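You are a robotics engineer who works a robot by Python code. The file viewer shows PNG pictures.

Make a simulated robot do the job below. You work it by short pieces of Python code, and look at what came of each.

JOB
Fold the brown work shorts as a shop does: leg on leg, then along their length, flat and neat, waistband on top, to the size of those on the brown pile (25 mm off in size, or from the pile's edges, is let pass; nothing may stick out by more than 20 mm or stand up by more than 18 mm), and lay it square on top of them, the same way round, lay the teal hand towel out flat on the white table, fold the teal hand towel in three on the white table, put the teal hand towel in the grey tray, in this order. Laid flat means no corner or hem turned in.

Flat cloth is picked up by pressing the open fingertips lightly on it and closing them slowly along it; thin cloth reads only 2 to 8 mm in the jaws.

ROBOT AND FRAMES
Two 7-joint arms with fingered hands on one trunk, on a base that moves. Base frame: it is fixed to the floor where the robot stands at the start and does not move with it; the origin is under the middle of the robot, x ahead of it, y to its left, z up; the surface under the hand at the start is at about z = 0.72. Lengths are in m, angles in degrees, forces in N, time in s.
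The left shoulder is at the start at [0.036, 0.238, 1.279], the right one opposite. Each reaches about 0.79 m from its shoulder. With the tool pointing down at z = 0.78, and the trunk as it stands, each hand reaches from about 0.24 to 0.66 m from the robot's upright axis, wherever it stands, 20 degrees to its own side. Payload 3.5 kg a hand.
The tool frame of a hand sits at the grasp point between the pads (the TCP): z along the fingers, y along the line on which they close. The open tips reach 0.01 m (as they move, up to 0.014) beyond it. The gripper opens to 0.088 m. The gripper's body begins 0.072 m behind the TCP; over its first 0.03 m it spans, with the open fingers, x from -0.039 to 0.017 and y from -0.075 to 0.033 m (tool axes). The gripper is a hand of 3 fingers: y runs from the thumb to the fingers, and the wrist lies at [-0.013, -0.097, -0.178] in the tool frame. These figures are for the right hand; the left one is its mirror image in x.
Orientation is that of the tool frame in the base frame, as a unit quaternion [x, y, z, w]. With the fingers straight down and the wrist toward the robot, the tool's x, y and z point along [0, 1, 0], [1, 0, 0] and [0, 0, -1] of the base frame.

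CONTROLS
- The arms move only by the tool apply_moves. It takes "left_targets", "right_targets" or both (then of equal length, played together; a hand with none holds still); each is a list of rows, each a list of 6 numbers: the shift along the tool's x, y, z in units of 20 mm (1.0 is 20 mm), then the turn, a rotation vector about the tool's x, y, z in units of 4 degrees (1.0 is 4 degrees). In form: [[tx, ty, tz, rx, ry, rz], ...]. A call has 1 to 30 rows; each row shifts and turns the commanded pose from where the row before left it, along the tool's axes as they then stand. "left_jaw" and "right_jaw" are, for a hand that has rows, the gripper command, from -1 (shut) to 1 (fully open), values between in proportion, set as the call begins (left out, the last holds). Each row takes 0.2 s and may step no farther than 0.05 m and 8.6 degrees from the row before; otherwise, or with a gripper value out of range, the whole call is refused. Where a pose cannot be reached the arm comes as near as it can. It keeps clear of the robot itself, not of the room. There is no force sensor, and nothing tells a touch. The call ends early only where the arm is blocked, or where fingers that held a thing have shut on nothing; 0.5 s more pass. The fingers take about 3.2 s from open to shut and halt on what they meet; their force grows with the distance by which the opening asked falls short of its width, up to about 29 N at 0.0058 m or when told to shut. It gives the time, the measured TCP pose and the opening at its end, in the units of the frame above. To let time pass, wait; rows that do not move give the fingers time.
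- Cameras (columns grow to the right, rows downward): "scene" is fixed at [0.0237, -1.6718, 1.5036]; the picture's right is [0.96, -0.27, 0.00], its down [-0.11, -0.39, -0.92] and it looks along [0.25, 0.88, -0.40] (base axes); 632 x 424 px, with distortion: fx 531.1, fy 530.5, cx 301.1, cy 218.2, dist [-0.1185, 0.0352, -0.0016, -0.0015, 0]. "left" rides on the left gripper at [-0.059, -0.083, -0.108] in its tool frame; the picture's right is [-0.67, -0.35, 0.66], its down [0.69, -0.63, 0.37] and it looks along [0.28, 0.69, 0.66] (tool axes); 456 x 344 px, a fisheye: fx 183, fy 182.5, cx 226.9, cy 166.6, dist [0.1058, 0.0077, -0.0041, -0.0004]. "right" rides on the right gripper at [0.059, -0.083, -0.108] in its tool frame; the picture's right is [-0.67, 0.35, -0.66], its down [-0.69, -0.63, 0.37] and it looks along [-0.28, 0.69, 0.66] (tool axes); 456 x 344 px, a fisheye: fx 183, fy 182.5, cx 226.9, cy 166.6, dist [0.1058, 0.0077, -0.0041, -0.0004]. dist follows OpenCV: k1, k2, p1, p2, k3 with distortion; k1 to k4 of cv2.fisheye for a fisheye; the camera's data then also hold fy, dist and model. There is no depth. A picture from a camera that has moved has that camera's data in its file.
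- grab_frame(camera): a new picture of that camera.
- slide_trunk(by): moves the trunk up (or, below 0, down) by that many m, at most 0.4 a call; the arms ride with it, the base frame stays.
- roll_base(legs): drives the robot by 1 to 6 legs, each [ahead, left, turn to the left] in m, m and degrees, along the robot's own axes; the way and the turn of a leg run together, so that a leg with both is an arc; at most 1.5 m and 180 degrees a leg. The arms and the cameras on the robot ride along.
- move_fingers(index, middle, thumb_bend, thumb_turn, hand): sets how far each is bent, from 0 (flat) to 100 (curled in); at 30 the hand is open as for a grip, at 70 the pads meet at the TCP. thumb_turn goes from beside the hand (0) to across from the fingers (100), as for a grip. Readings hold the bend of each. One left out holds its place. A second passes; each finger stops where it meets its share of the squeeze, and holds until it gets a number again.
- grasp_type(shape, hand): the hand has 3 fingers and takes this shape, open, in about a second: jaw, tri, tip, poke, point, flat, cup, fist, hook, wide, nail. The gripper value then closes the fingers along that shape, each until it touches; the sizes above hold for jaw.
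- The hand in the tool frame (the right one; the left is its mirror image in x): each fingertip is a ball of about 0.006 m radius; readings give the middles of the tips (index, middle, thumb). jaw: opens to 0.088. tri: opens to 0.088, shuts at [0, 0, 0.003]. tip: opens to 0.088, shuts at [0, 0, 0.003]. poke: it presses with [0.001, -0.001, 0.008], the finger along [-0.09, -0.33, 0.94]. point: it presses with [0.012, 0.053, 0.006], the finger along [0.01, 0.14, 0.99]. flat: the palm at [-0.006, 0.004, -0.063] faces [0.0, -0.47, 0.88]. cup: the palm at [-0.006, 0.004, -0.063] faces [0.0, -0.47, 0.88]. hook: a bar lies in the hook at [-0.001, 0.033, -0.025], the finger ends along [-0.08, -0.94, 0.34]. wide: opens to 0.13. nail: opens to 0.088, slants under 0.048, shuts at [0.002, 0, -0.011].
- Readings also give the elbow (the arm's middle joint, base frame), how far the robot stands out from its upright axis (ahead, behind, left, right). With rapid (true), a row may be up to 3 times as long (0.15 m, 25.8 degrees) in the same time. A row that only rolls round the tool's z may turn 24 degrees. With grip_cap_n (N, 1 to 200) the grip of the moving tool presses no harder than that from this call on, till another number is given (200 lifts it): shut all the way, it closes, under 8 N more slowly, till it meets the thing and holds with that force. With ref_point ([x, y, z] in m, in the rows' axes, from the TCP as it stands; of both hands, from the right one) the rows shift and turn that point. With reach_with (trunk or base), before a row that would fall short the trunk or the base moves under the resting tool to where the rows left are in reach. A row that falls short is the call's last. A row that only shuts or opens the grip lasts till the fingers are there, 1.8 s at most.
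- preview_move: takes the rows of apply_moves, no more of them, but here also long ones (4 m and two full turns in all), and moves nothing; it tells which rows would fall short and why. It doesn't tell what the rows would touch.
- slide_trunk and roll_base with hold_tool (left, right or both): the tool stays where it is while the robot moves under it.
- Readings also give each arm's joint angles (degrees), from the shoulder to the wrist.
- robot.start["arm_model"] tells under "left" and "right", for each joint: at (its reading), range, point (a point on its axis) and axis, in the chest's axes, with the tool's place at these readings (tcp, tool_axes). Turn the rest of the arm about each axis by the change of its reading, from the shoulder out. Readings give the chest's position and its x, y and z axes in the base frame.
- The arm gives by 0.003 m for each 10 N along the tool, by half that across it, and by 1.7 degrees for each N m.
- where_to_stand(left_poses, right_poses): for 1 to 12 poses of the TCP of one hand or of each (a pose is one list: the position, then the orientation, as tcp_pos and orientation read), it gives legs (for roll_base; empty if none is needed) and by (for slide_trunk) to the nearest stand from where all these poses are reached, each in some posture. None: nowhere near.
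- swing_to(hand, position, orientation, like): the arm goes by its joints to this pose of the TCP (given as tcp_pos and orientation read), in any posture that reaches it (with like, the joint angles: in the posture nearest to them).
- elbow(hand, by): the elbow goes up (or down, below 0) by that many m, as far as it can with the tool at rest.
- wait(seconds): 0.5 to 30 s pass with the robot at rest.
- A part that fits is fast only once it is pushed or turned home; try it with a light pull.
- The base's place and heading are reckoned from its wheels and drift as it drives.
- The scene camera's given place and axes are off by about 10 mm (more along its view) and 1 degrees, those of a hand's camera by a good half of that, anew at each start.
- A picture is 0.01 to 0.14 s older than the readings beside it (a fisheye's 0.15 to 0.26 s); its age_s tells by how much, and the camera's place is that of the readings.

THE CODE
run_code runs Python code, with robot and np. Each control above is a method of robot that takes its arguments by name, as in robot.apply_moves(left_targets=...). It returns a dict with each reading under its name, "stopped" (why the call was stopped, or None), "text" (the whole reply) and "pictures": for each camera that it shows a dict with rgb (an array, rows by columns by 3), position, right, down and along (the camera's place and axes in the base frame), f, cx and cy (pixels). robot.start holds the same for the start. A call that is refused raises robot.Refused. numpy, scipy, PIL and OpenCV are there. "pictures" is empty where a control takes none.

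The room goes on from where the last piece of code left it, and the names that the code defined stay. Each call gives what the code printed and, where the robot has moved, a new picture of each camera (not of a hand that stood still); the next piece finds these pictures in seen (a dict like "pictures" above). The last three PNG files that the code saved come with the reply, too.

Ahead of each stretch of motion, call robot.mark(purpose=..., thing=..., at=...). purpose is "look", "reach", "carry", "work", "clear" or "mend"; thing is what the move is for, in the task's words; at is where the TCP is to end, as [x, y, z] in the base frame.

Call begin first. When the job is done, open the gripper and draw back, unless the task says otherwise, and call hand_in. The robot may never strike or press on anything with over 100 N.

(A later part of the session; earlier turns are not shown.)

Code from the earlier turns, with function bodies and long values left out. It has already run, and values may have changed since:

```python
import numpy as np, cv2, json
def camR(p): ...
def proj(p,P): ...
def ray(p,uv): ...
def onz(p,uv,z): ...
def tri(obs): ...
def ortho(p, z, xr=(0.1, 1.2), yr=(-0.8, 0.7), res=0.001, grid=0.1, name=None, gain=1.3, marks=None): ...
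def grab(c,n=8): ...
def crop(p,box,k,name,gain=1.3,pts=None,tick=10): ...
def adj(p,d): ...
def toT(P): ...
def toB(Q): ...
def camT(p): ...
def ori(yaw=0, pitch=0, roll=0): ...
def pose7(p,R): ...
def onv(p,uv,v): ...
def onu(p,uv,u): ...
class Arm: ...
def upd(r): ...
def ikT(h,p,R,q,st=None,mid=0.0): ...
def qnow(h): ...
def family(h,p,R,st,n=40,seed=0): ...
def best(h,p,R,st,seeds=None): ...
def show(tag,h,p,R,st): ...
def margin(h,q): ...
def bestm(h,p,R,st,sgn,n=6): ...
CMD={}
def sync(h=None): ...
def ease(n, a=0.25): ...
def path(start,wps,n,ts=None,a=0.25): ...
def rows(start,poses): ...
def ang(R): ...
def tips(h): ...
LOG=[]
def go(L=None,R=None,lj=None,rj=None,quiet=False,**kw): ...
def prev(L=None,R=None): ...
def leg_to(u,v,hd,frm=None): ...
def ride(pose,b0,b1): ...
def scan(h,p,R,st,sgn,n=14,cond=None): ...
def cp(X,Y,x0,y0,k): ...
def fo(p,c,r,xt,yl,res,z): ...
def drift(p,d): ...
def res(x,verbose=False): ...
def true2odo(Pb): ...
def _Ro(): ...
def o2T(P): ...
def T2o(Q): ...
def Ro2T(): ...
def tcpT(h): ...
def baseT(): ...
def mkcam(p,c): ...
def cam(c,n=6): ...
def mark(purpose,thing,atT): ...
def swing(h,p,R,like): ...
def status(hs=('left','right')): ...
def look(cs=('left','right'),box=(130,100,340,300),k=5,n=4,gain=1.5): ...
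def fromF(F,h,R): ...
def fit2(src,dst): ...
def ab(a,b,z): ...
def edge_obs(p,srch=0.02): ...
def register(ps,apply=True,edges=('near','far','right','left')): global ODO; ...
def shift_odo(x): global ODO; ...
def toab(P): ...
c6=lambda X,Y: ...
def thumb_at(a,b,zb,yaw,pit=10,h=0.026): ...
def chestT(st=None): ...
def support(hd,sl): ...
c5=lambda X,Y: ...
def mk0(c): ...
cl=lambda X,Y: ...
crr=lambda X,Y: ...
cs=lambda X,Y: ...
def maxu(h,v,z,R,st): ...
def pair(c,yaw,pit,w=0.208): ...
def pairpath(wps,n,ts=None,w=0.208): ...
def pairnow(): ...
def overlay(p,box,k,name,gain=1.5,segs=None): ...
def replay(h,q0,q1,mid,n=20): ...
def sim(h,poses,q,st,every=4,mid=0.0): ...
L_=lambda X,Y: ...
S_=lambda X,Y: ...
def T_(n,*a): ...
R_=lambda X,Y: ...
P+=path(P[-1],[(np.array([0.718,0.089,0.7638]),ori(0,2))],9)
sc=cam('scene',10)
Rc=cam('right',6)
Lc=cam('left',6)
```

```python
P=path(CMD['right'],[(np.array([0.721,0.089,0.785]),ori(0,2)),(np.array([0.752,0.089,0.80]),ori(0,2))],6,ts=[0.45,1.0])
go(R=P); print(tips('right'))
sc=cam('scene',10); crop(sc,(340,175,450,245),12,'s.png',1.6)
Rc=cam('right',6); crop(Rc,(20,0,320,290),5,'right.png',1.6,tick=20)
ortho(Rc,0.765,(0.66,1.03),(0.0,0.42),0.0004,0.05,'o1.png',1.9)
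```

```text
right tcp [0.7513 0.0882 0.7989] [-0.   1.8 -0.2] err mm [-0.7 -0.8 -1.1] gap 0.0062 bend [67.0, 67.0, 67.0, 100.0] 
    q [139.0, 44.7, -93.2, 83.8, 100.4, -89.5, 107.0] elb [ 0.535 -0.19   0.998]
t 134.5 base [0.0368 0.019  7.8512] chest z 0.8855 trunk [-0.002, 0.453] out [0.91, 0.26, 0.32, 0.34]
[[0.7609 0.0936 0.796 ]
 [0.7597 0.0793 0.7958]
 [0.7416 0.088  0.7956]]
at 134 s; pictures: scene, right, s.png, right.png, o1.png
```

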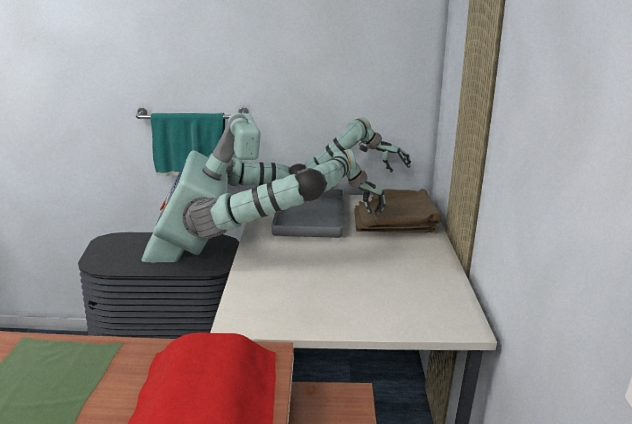

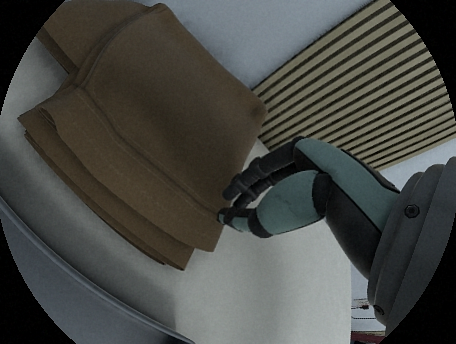

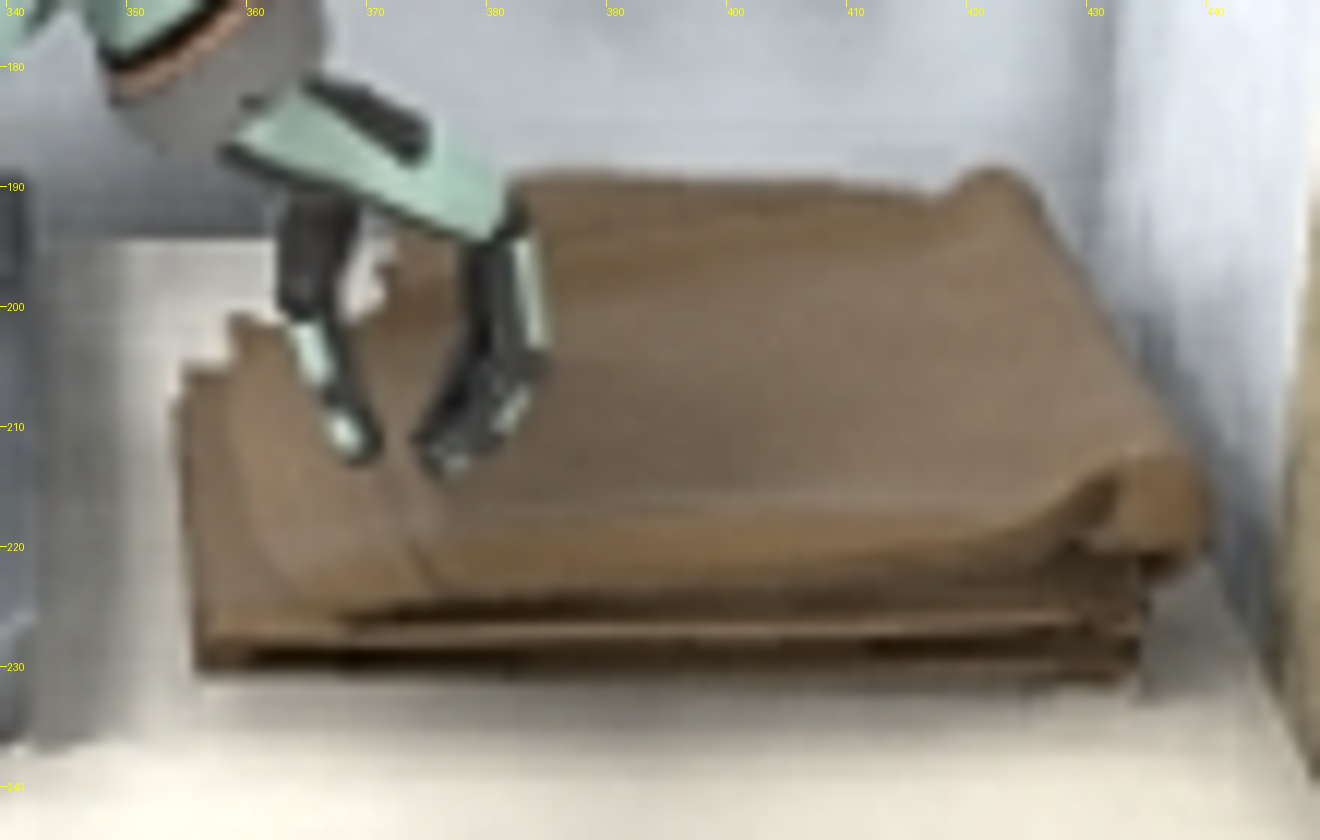

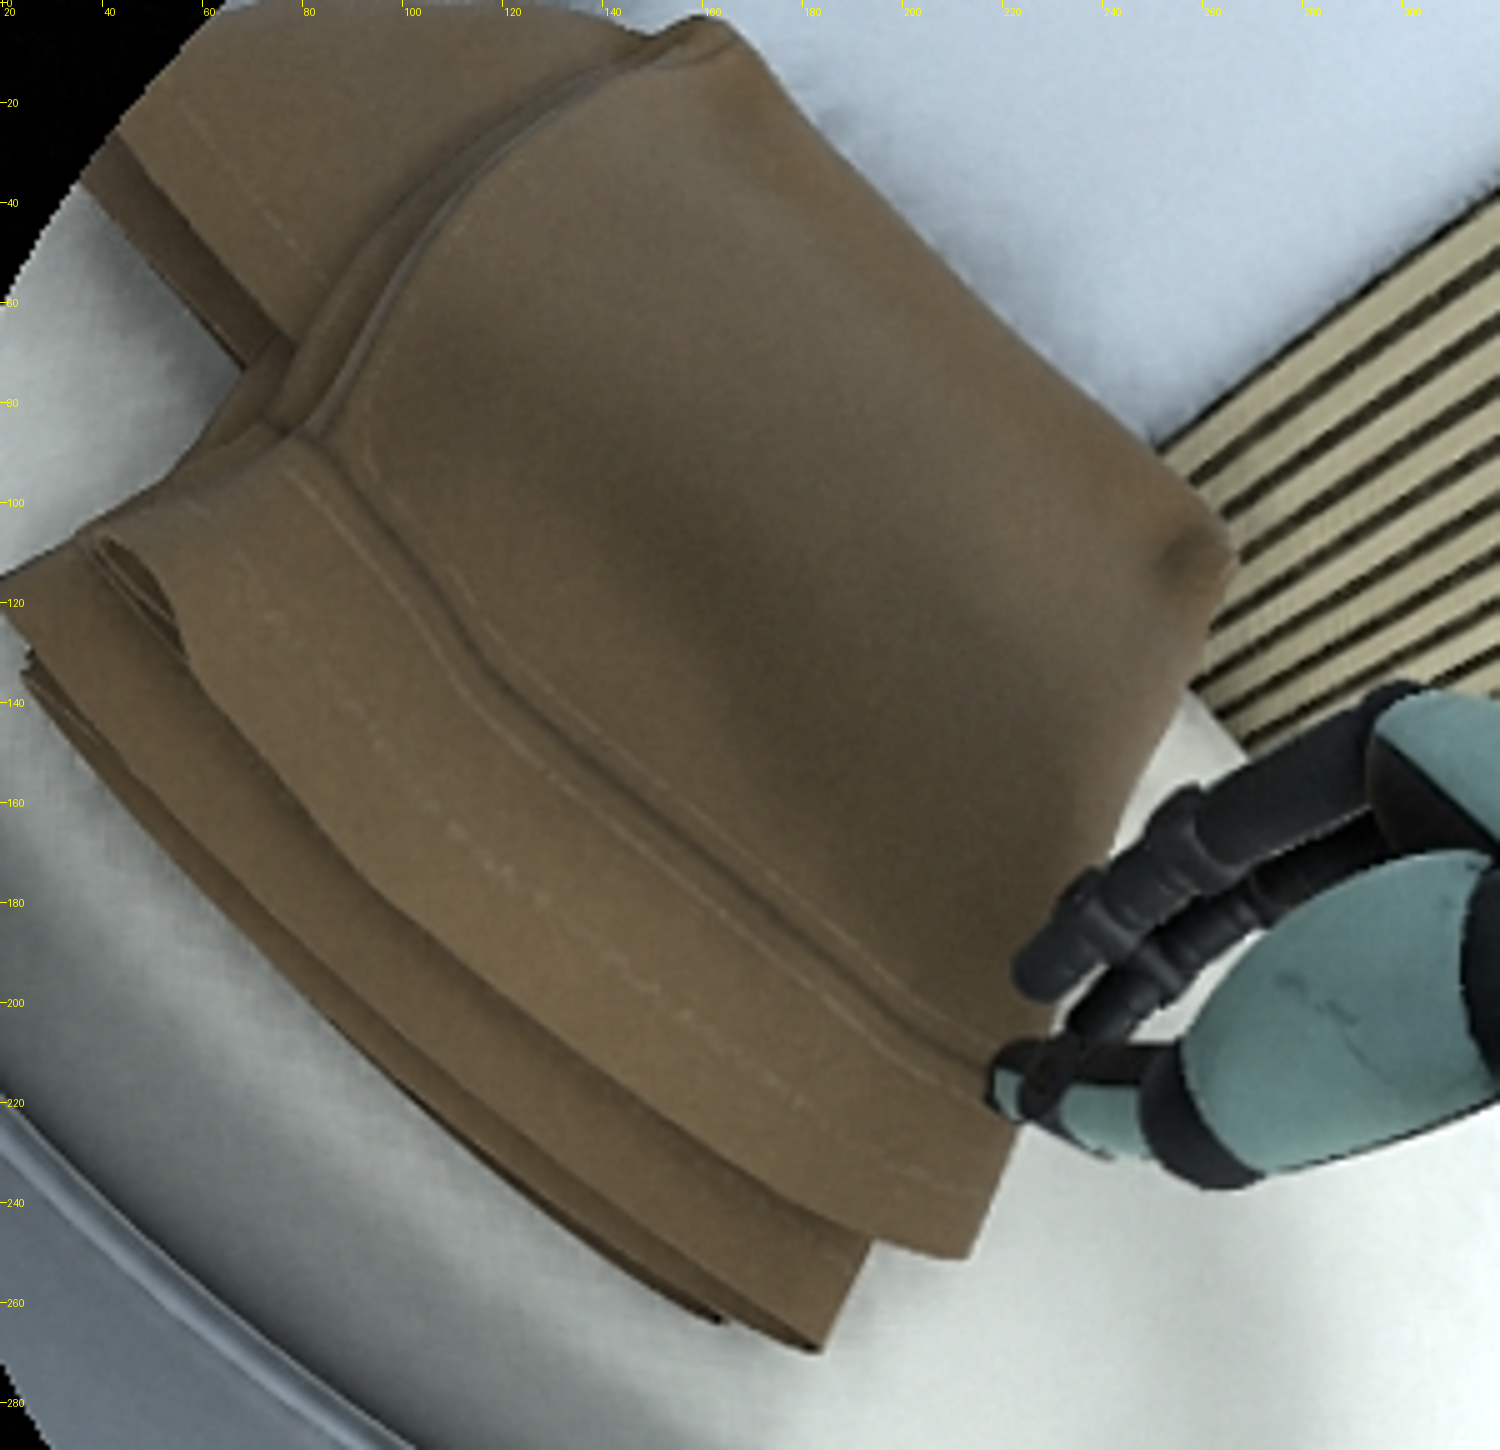

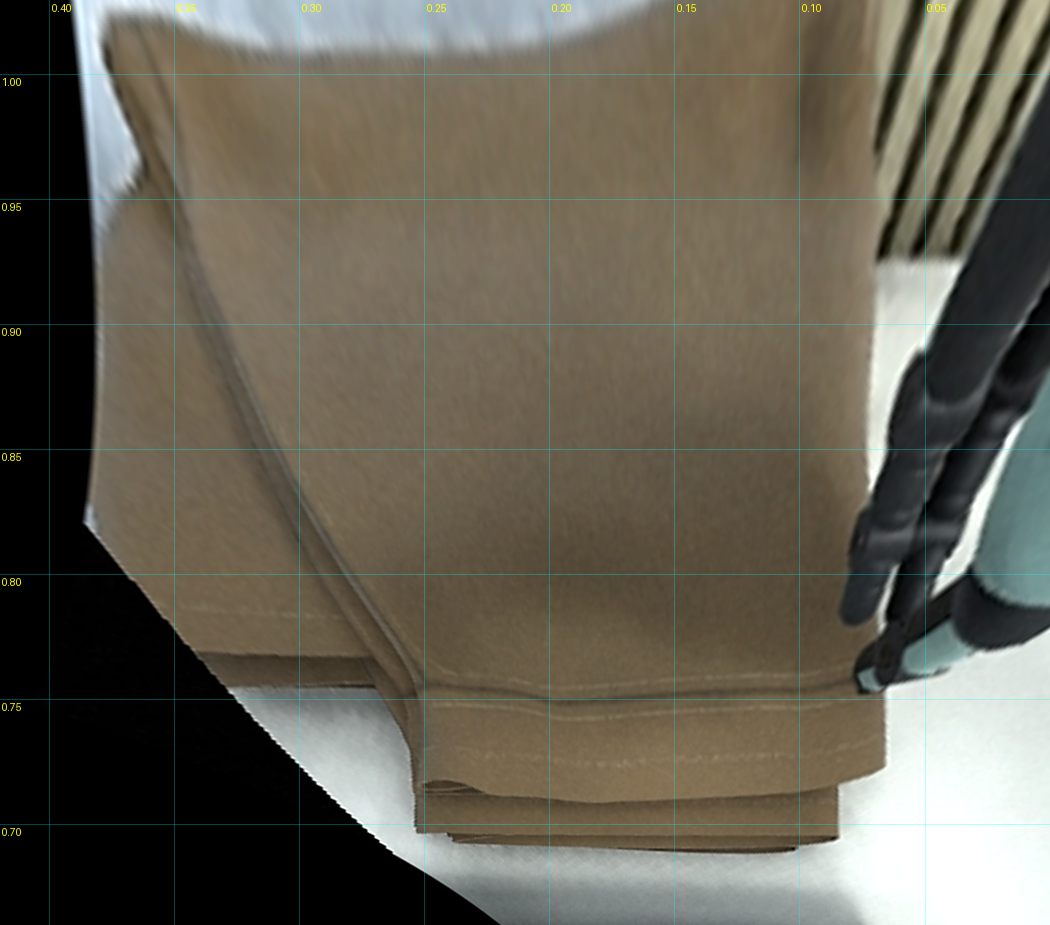

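```python
P=path(CMD['right'],[(np.array([0.750,0.087,0.7605]),ori(0,2))],6)
go(R=P); e=tcpT('right')[0][2]-0.7605
z=0.7605 if e>0.0012 else 0.7585
P=path(CMD['right'],[(np.array([0.748,0.087,z]),ori(0,2)),(np.array([0.724,0.089,z]),ori(0,2))],8,ts=[0.2,1.0])
go(R=P); print(tips('right'))
sc=cam('scene',10); crop(sc,(340,175,450,245),12,'s.png',1.6)
Rc=cam('right',6); crop(Rc,(20,0,320,290),5,'right.png',1.6,tick=20)
Lc=cam('left',6); crop(Lc,(130,20,456,344),4,'left.png',1.6,tick=20)
```

```text
right tcp [0.7499 0.0875 0.7657] [-0.   2.3 -0.1] err mm [-0.1  0.5  5.2] gap 0.0064 bend [67.0, 68.0, 67.0, 100.0] 
    q [135.7, 44.5, -94.2, 86.1, 95.2, -86.9, 109.8] elb [ 0.541 -0.193  0.981]
t 136.1 base [0.0368 0.019  7.8512] chest z 0.8862 trunk [-0.002, 0.453] out [0.9, 0.26, 0.32, 0.35]
right tcp [0.724  0.089  0.7632] [-0.   2.3 -0.2] err mm [ 0.  -0.   2.7] gap 0.0068 bend [71.0, 68.0, 67.0, 100.0] 
    q [137.3, 45.6, -95.0, 92.5, 96.1, -89.2, 115.8] elb [ 0.538 -0.197  0.988]
t 138.1 base [0.0368 0.019  7.8512] chest z 0.8855 trunk [-0.002, 0.453] out [0.91, 0.26, 0.32, 0.35]
[[0.7276 0.0941 0.7616]
 [0.7323 0.08   0.7608]
 [0.7137 0.0878 0.7614]]
at 138 s; pictures: scene, right, s.png, right.png, left.png
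```

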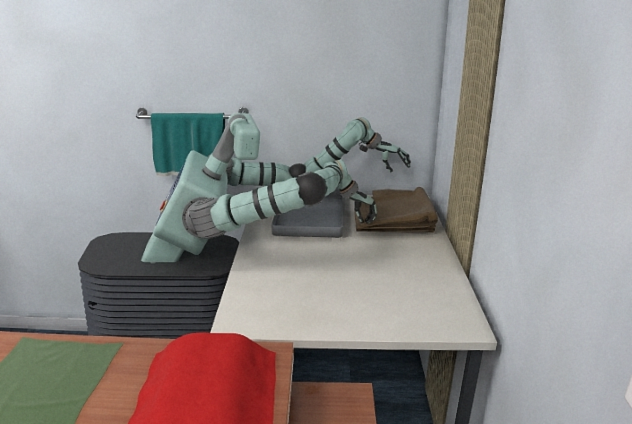

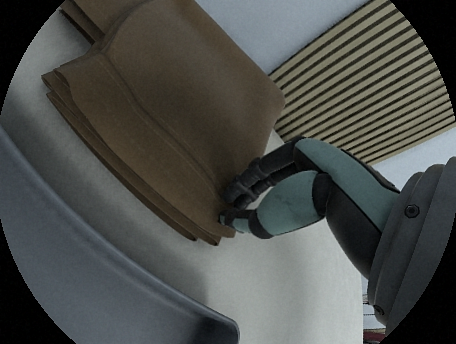

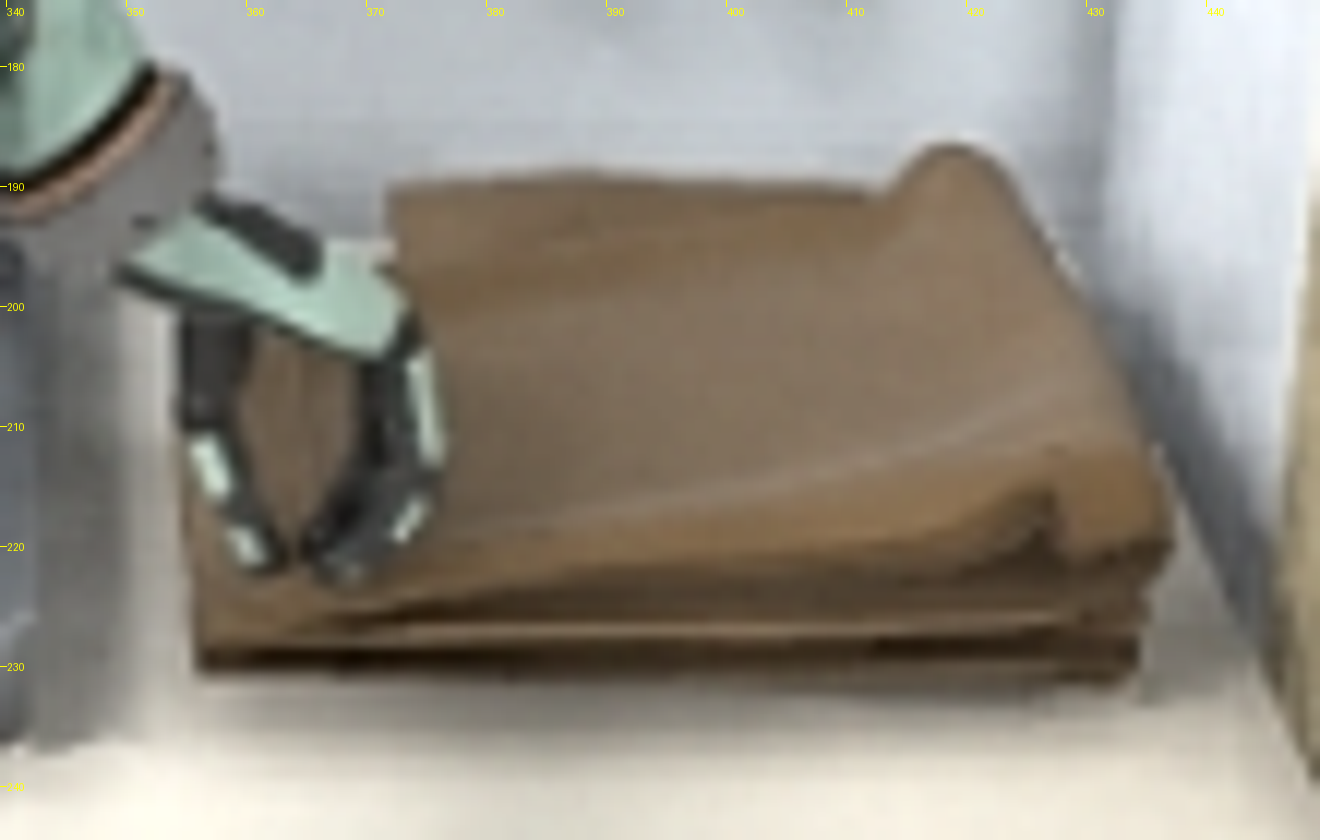

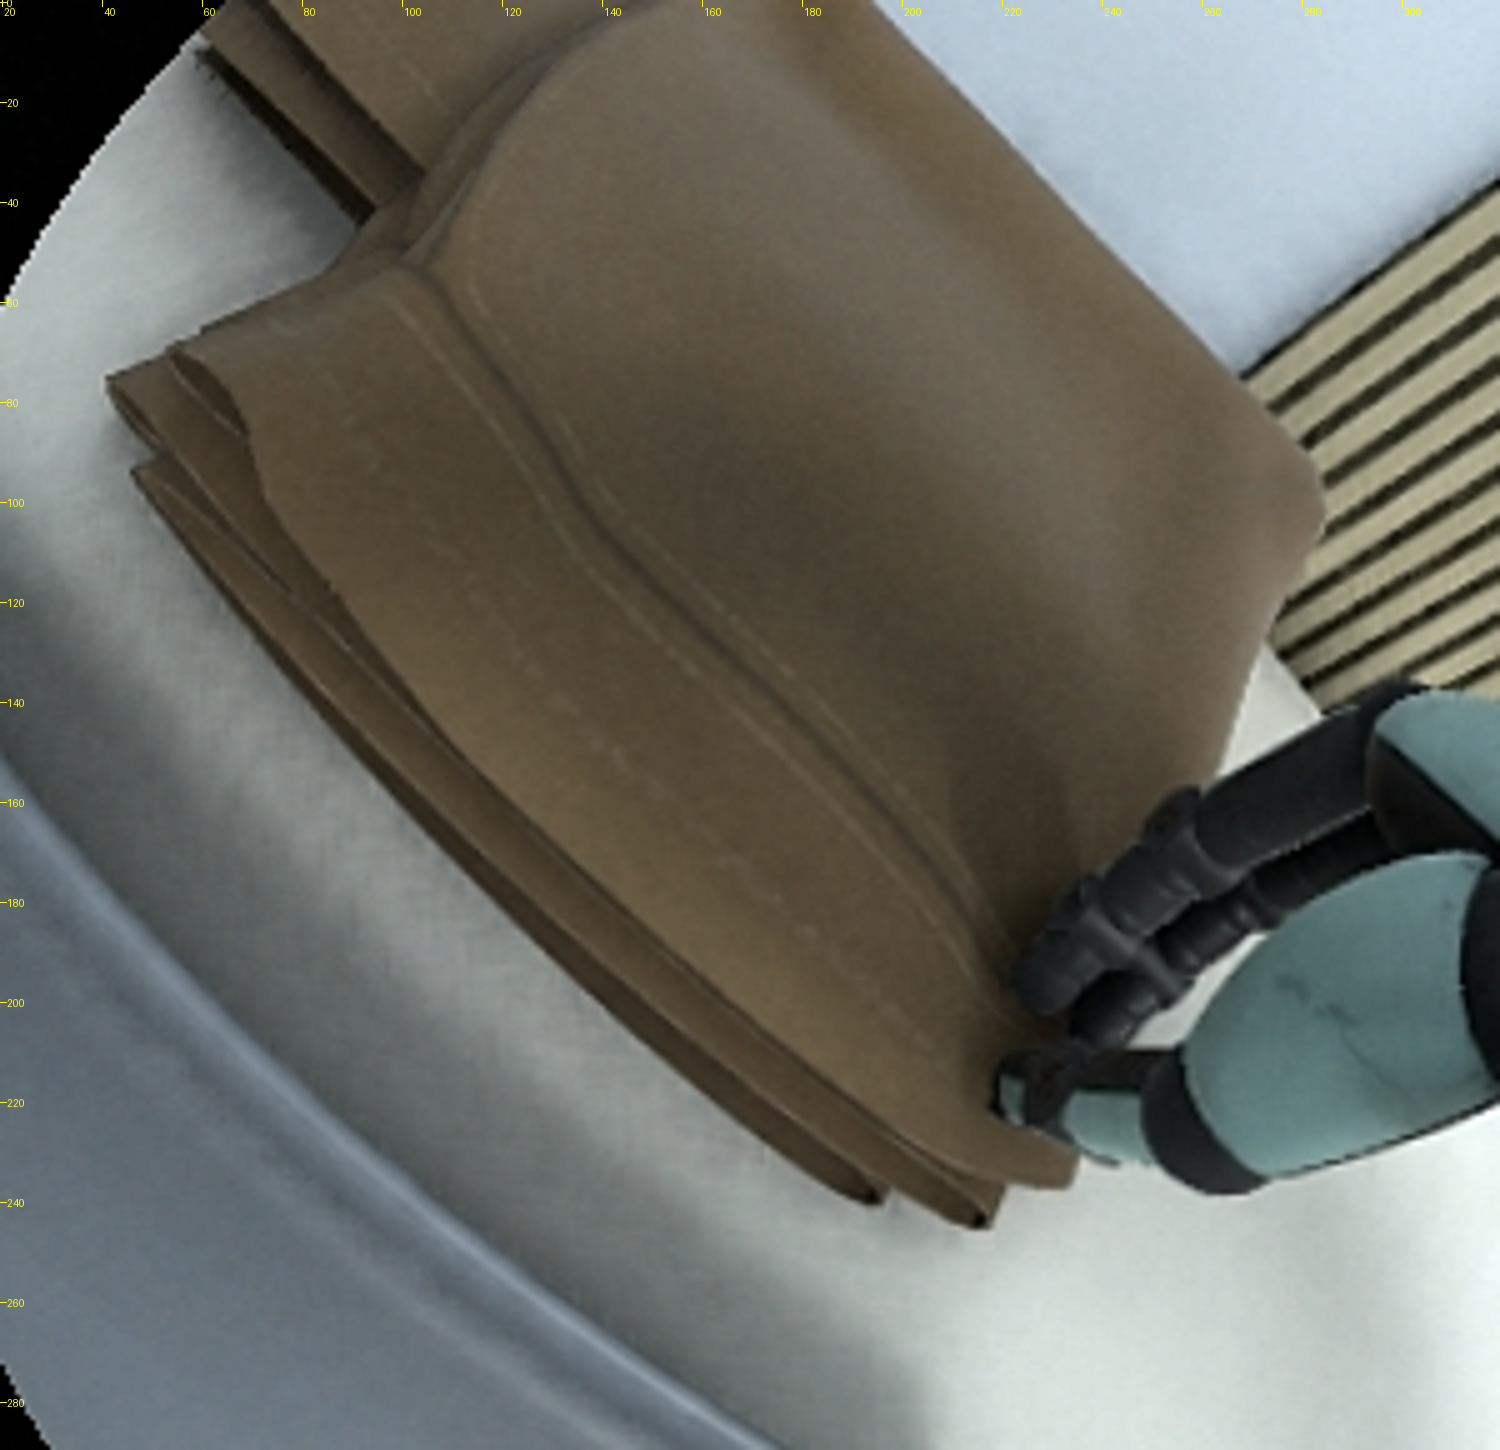

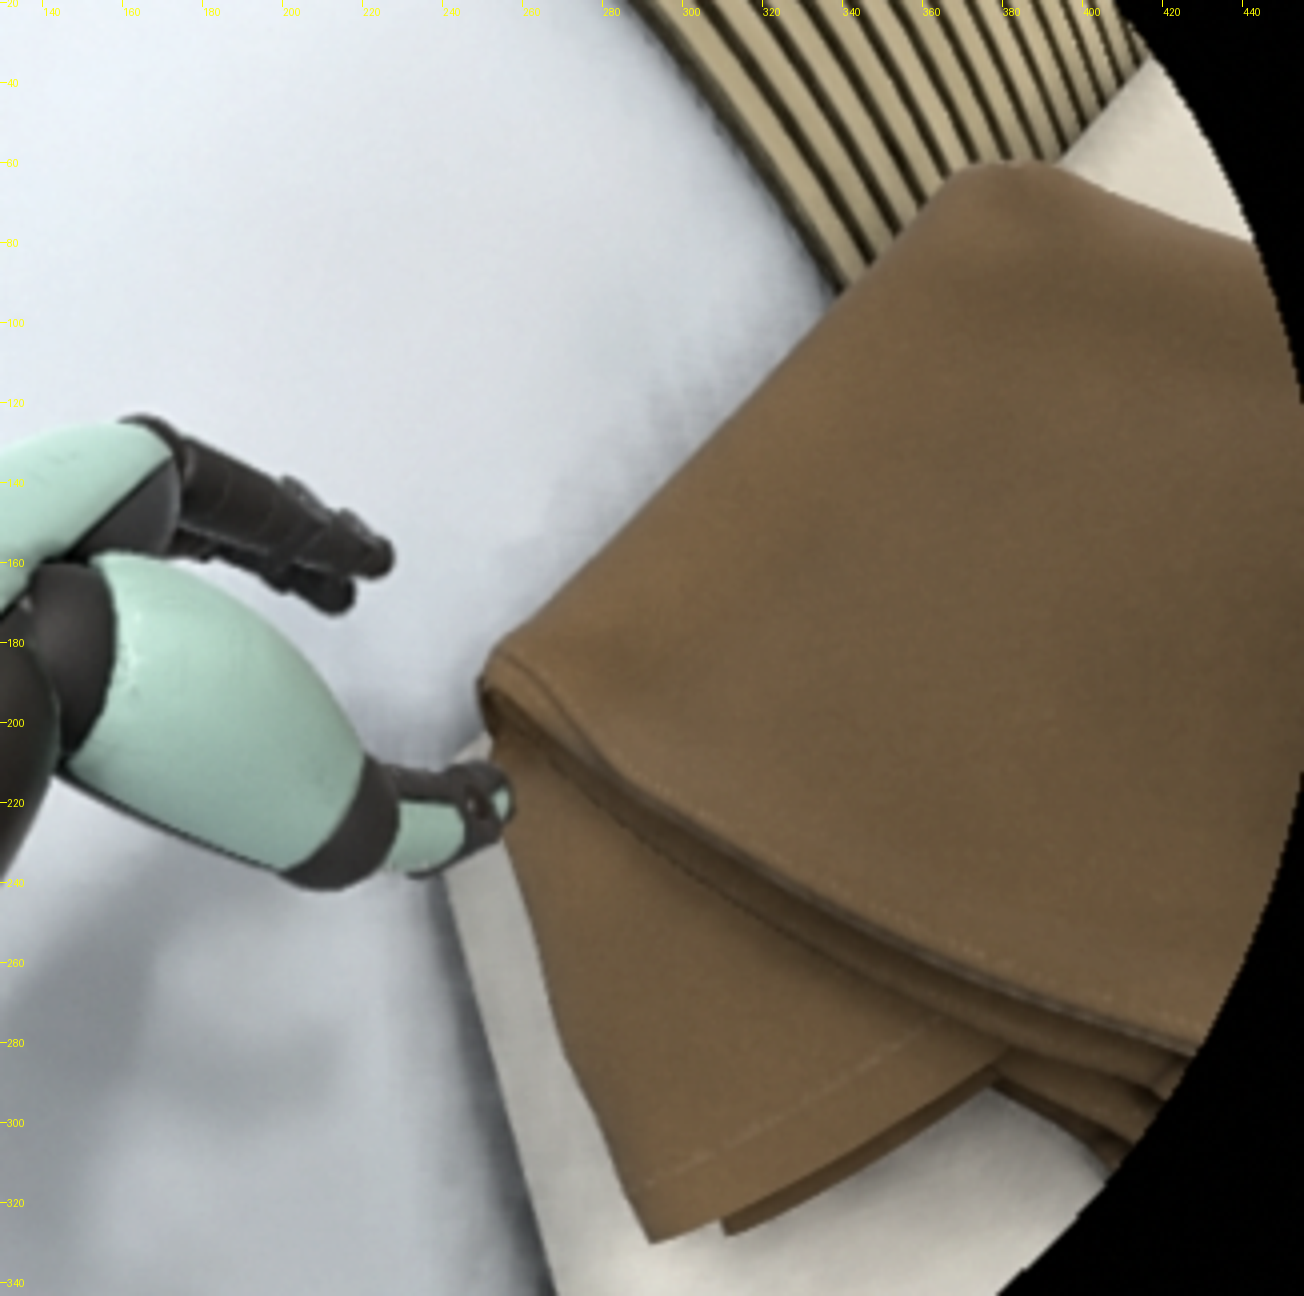

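```python
mark('work','brown work shorts',[0.88,0.09,0.73])
P=path(CMD['right'],[(np.array([0.727,0.089,0.79]),ori(0,2)),(np.array([0.83,0.115,0.835]),ori(12,14))],9,ts=[0.35,1.0])
go(R=P)
for h in('right','left'): r=upd(robot.grasp_type(shape='flat',hand=h))
status()
for h in('left','right'):
    p,R=tcpT(h); print(h,(tips(h)-p)@R)
sc=cam('scene',10); crop(sc,(340,150,450,245),11,'s.png',1.6)
Lc,Rc=cam('left',6),cam('right',6); crop(Lc,(130,20,456,344),4,'left.png',1.6,tick=20); crop(Rc,(0,20,326,344),4,'right.png',1.6,tick=20)
```

```text
right tcp [0.8299 0.1149 0.834 ] [11.6 13.7 -0.5] err mm [-0.1 -0.1 -1. ] gap 0.0077 bend [67.0, 68.0, 66.0, 100.0] 
    q [134.8, 40.1, -87.6, 68.1, 84.8, -73.4, 83.8] elb [ 0.542 -0.17   0.977]
t 140.4 base [0.0368 0.019  7.8512] chest z 0.8869 trunk [-0.002, 0.453] out [0.91, 0.26, 0.32, 0.33]
left tcp [0.8501 0.3196 0.8732] [ 0. 16.  0.] err mm [ 0.1  0.6 -1.8] gap 0.0 bend [4.0, 4.0, 73.0, 24.0] 
    q [104.5, 28.5, 2.1, 61.9, 48.3, -99.3, 34.9] elb [0.482 0.343 0.837]
right tcp [0.8299 0.1146 0.8336] [11.5 13.8 -0.4] err mm [-0.1 -0.4 -1.4] gap 0.0806 bend [0.0, 1.0, 32.0, 0.0] 
    q [134.7, 40.2, -87.7, 68.2, 84.6, -73.3, 84.0] elb [ 0.542 -0.17   0.977]
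t 142.2 base [0.0368 0.019  7.8512] chest z 0.8869 trunk [-0.002, 0.453] out [0.93, 0.26, 0.32, 0.33]
left [[-0.0092  0.0762 -0.0156]
 [ 0.0089  0.0853 -0.0127]
 [-0.0382  0.0446 -0.0382]]
right [[ 0.0104  0.0812 -0.0213]
 [-0.0094  0.0889 -0.0162]
 [ 0.0342  0.0473 -0.0395]]
at 142 s; pictures: scene, right, left, s.png, left.png, right.png
```

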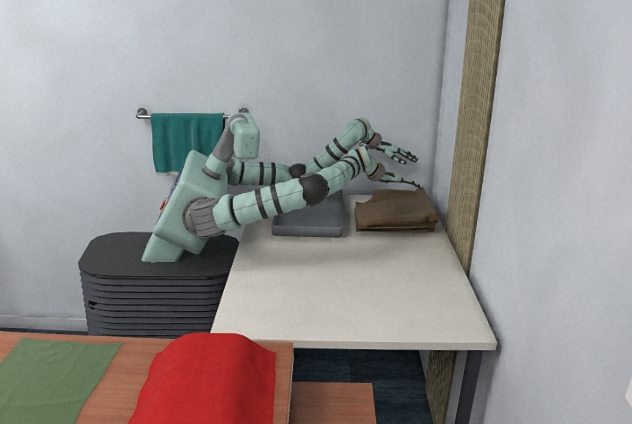

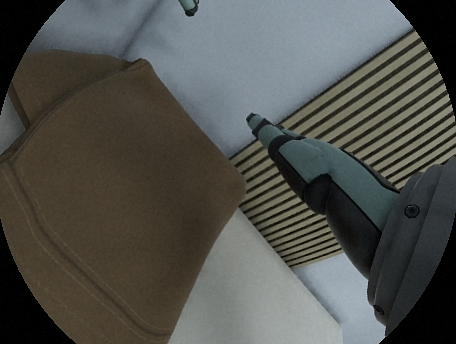

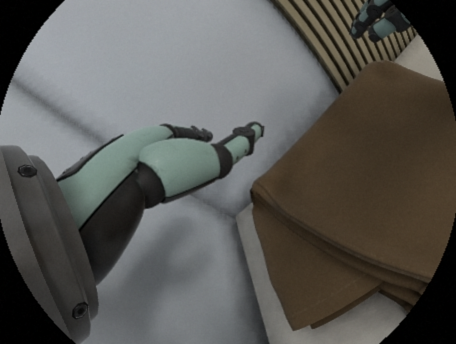

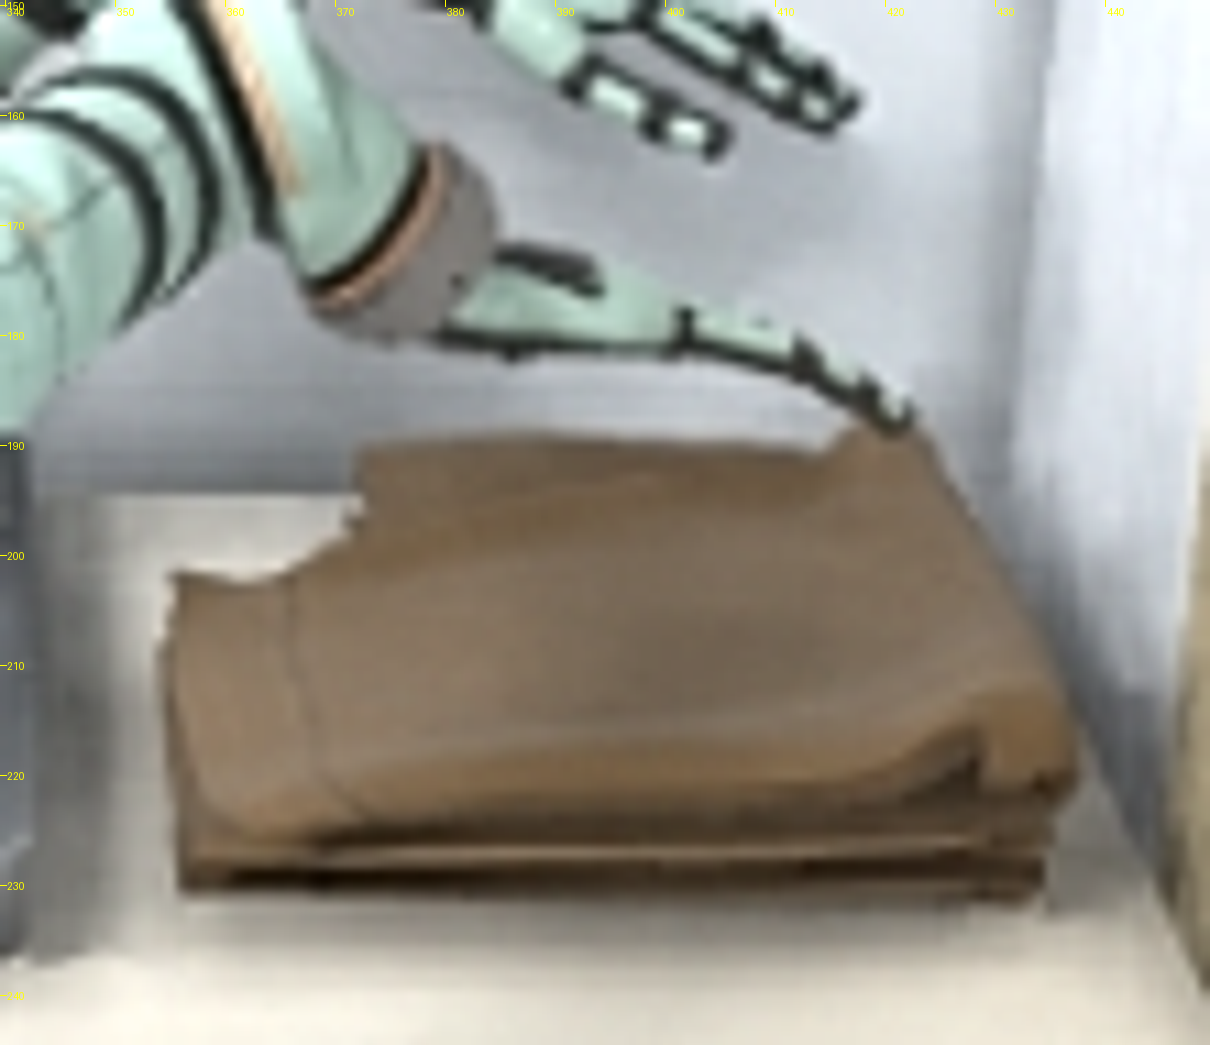

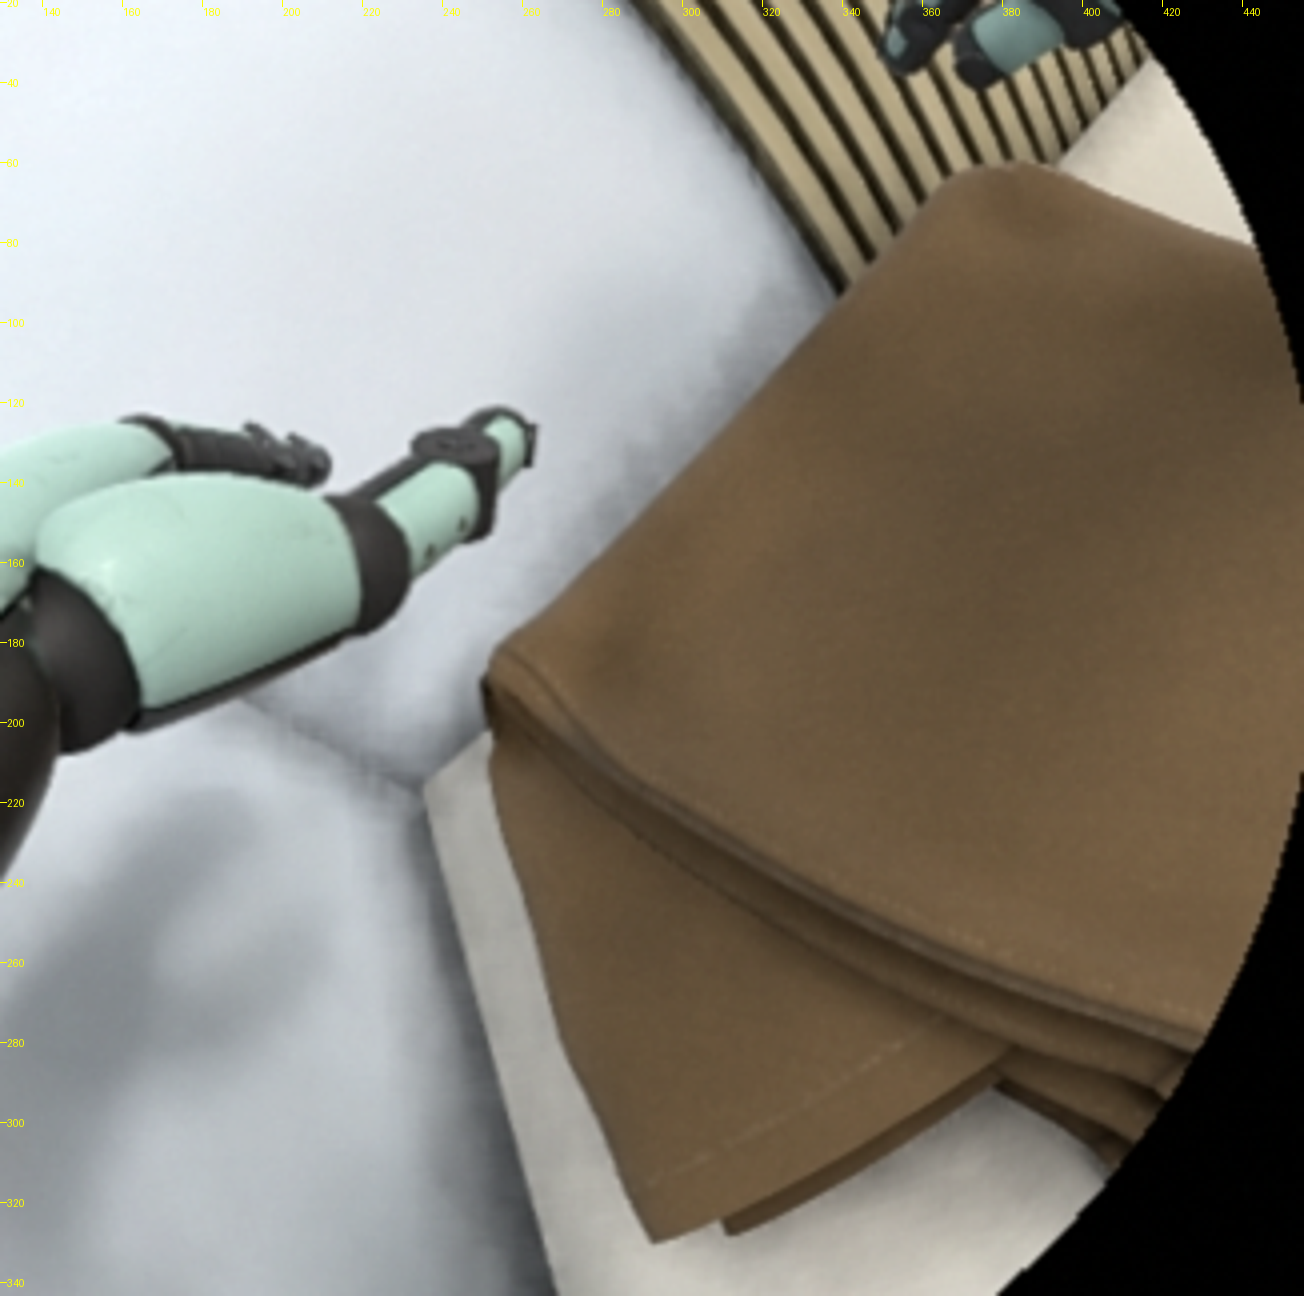

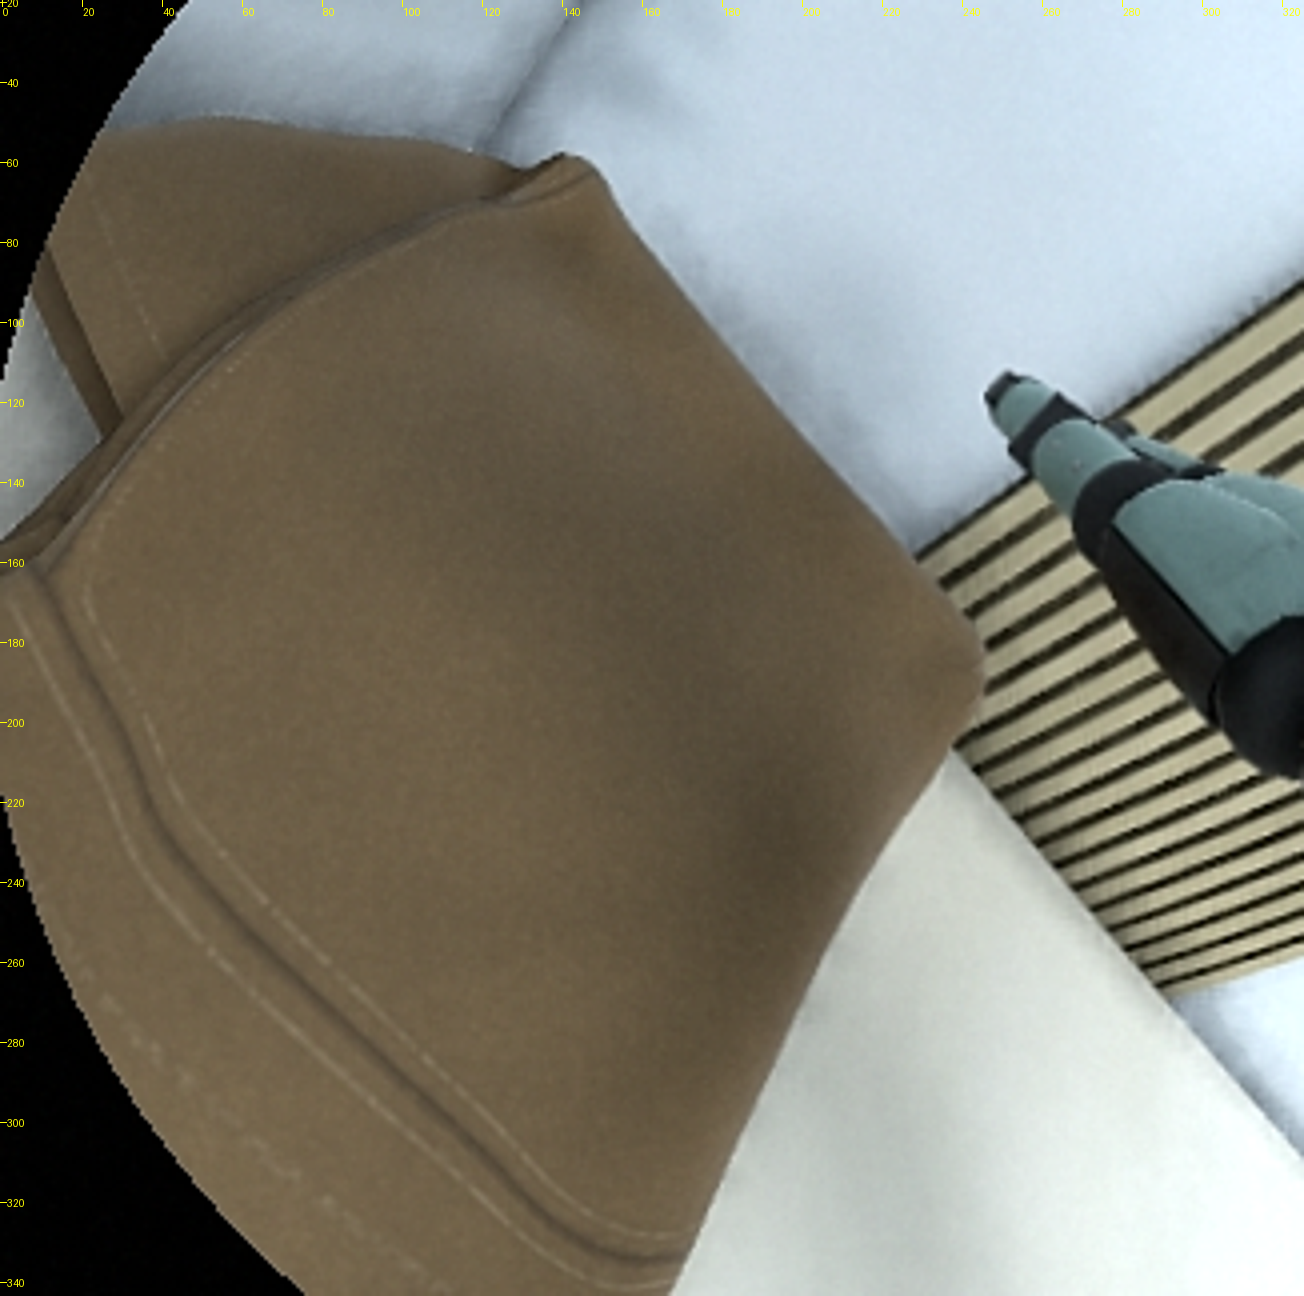

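```python
L_=lambda X,Y:(Lc,cp(X,Y,130,20,4)); R_=lambda X,Y:(Rc,cp(X,Y,0,20,4)); S_=lambda X,Y:(sc,cp(X,Y,340,150,11))
T_('far left top',L_(503,648),R_(572,153),S_(880,422))
T_('far right top',L_(985,163),R_(978,640),S_(1020,682))
print('far tip',onv(sc,cp(1078,740,340,150,11),0.11))
FT={'right':np.array([0.0005,0.086,-0.018]),'left':np.array([-0.0005,0.086,-0.018])}
def flat_at(h,u,v,zb,yaw,pit):
    R=ori(yaw,pit); return (np.array([u,v,zb+0.0068])-R@FT[h],R)
for pit in(10,15,20):
    PL=path(CMD['left'],[flat_at('left',0.948,0.252,0.815,-22,pit),flat_at('left',0.962,0.252,0.763,-22,pit),flat_at('left',0.958,0.335,0.763,-5,pit)],24,ts=[0.33,0.66,1])
    PR=path(CMD['right'],[flat_at('right',0.948,0.18,0.815,28,pit),flat_at('right',0.962,0.18,0.763,28,pit),flat_at('right',0.962,0.097,0.763,14,pit)],24,ts=[0.33,0.66,1])
    print(pit)
    for h,P in(('left',PL),('right',PR)): sim(h,P,qnow(h),None,every=8)
```

```text
far left top [0.9485 0.3359 0.7933] [-0.8  3.5  3.5  2.5 -0.4 -0.5]
far right top [0.9505 0.0926 0.7976] [-2.8  1.5  1.8  1.7 -0.7  0.1]
far tip [[0.9768 0.11   0.7711]]
10
left 7 [0.87  0.284 0.799] e0.000 m42 [106.  26.   1.  44.  57. -87.   9.] [0.489 0.332 0.839]
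left 15 [0.886 0.285 0.737] e0.000 m29 [106.  25.  -0.  32.  55. -74.  -1.] [0.49  0.325 0.837]
left 23 [0.877 0.343 0.737] e0.000 m42 [ 99.  29.  -1.  44.  48. -78.  16.] [0.479 0.352 0.808]
right 7 [0.872 0.14  0.796] e0.000 m39 [128.  29. -80.  41.  93. -59.  45.] [ 0.55  -0.118  0.93 ]
right 15 [0.89  0.139 0.737] e0.000 m26 [123.  22. -79.  29.  93. -52.  35.] [ 0.546 -0.091  0.894]
right 23 [0.883 0.077 0.737] e0.000 m46 [123.  37. -87.  53.  83. -58.  66.] [ 0.558 -0.166  0.914]
15
left 7 [0.873 0.283 0.793] e0.000 m47 [102.  26.   1.  50.  57. -83.   8.] [0.484 0.339 0.817]
left 15 [0.889 0.284 0.73 ] e0.000 m38 [100.  25.   0.  40.  55. -71.  -1.] [0.483 0.333 0.807]
left 23 [0.88  0.342 0.73 ] e0.000 m48 [ 94.  28.   0.  50.  46. -74.  15.] [0.47  0.357 0.784]
right 7 [0.875 0.142 0.79 ] e0.000 m43 [126.  32. -82.  48.  86. -53.  51.] [ 0.553 -0.134  0.926]
right 15 [0.893 0.14  0.73 ] e0.000 m36 [121.  27. -83.  39.  83. -45.  45.] [ 0.553 -0.116  0.891]
right 23 [0.886 0.078 0.73 ] e0.000 m47 [122.  39. -89.  59.  73. -54.  73.] [ 0.559 -0.177  0.909]
20
left 7 [0.876 0.282 0.786] e0.000 m49 [ 98.  26.   1.  54.  57. -78.   7.] [0.478 0.343 0.798]
left 15 [0.893 0.283 0.723] e0.000 m43 [ 96.  25.   1.  45.  55. -66.  -3.] [0.476 0.338 0.785]
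left 23 [0.884 0.342 0.723] e0.000 m50 [ 91.  28.   1.  54.  44. -68.  14.] [0.462 0.36  0.764]
right 7 [0.878 0.144 0.784] e0.000 m44 [125.  34. -85.  53.  78. -48.  57.] [ 0.555 -0.145  0.923]
right 15 [0.896 0.142 0.723] e0.000 m42 [120.  29. -86.  45.  73. -39.  54.] [ 0.555 -0.13   0.886]
right 23 [0.89  0.078 0.723] e0.000 m50 [120.  40. -88.  62.  62. -52.  81.] [ 0.559 -0.185  0.899]
at 142 s; pictures: none, as the robot has not moved
```

```python
PL=path(CMD['left'],[flat_at('left',0.940,0.258,0.83,-19,9),flat_at('left',0.947,0.252,0.80,-21,9),flat_at('left',0.959,0.252,0.763,-21,9)],13,ts=[0.45,0.65,1])
PR=path(CMD['right'],[flat_at('right',0.940,0.172,0.83,26,12),flat_at('right',0.948,0.177,0.80,27,12),flat_at('right',0.960,0.177,0.763,27,12)],13,ts=[0.45,0.65,1])
PL2=path(PL[-1],[flat_at('left',0.957,0.338,0.763,-6,5)],12); PR2=path(PR[-1],[flat_at('right',0.961,0.095,0.763,14,12)],12)
for h,P in(('left',PL+PL2),('right',PR+PR2)): sim(h,P,qnow(h),None,every=6)
r=prev(PL+PL2,PR+PR2)
```

```text
left 5 [0.863 0.285 0.806] e0.000 m42 [107.  26.   2.  45.  58. -91.  11.] [0.49  0.332 0.844]
left 11 [0.882 0.282 0.741] e0.000 m30 [106.  25.   0.  32.  56. -77.  -1.] [0.491 0.324 0.839]
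left 17 [0.879 0.307 0.741] e0.000 m31 [105.  26.  -0.  34.  54. -79.   5.] [0.489 0.333 0.837]
left 23 [0.874 0.346 0.744] e0.000 m32 [105.  29.  -1.  35.  50. -81.  13.] [0.487 0.345 0.84 ]
left 24 [0.873 0.347 0.744] e0.000 m32 [105.  29.  -1.  35.  50. -81.  14.] [0.487 0.346 0.84 ]
right 5 [0.868 0.136 0.801] e0.000 m42 [128.  32. -81.  48.  91. -58.  49.] [ 0.553 -0.136  0.934]
right 11 [0.888 0.14  0.736] e0.000 m34 [122.  26. -81.  36.  89. -50.  39.] [ 0.551 -0.11   0.894]
right 17 [0.886 0.115 0.734] e0.000 m43 [122.  32. -84.  46.  84. -51.  52.] [ 0.556 -0.139  0.901]
right 23 [0.883 0.077 0.734] e0.000 m47 [123.  38. -88.  56.  79. -56.  68.] [ 0.559 -0.173  0.912]
right 24 [0.883 0.075 0.734] e0.000 m47 [123.  39. -88.  57.  79. -56.  69.] [ 0.559 -0.174  0.912]
every row is in reach
left fingertips at the last pose, as now bent (base frame): [[1.002, 0.013, 0.764], [1.018, 0.026, 0.763], [0.959, 0.0, 0.784]]
right fingertips at the last pose, as now bent (base frame): [[0.936, -0.205, 0.77], [0.944, -0.225, 0.767], [0.902, -0.179, 0.782]]
at 142 s; pictures: scene
```

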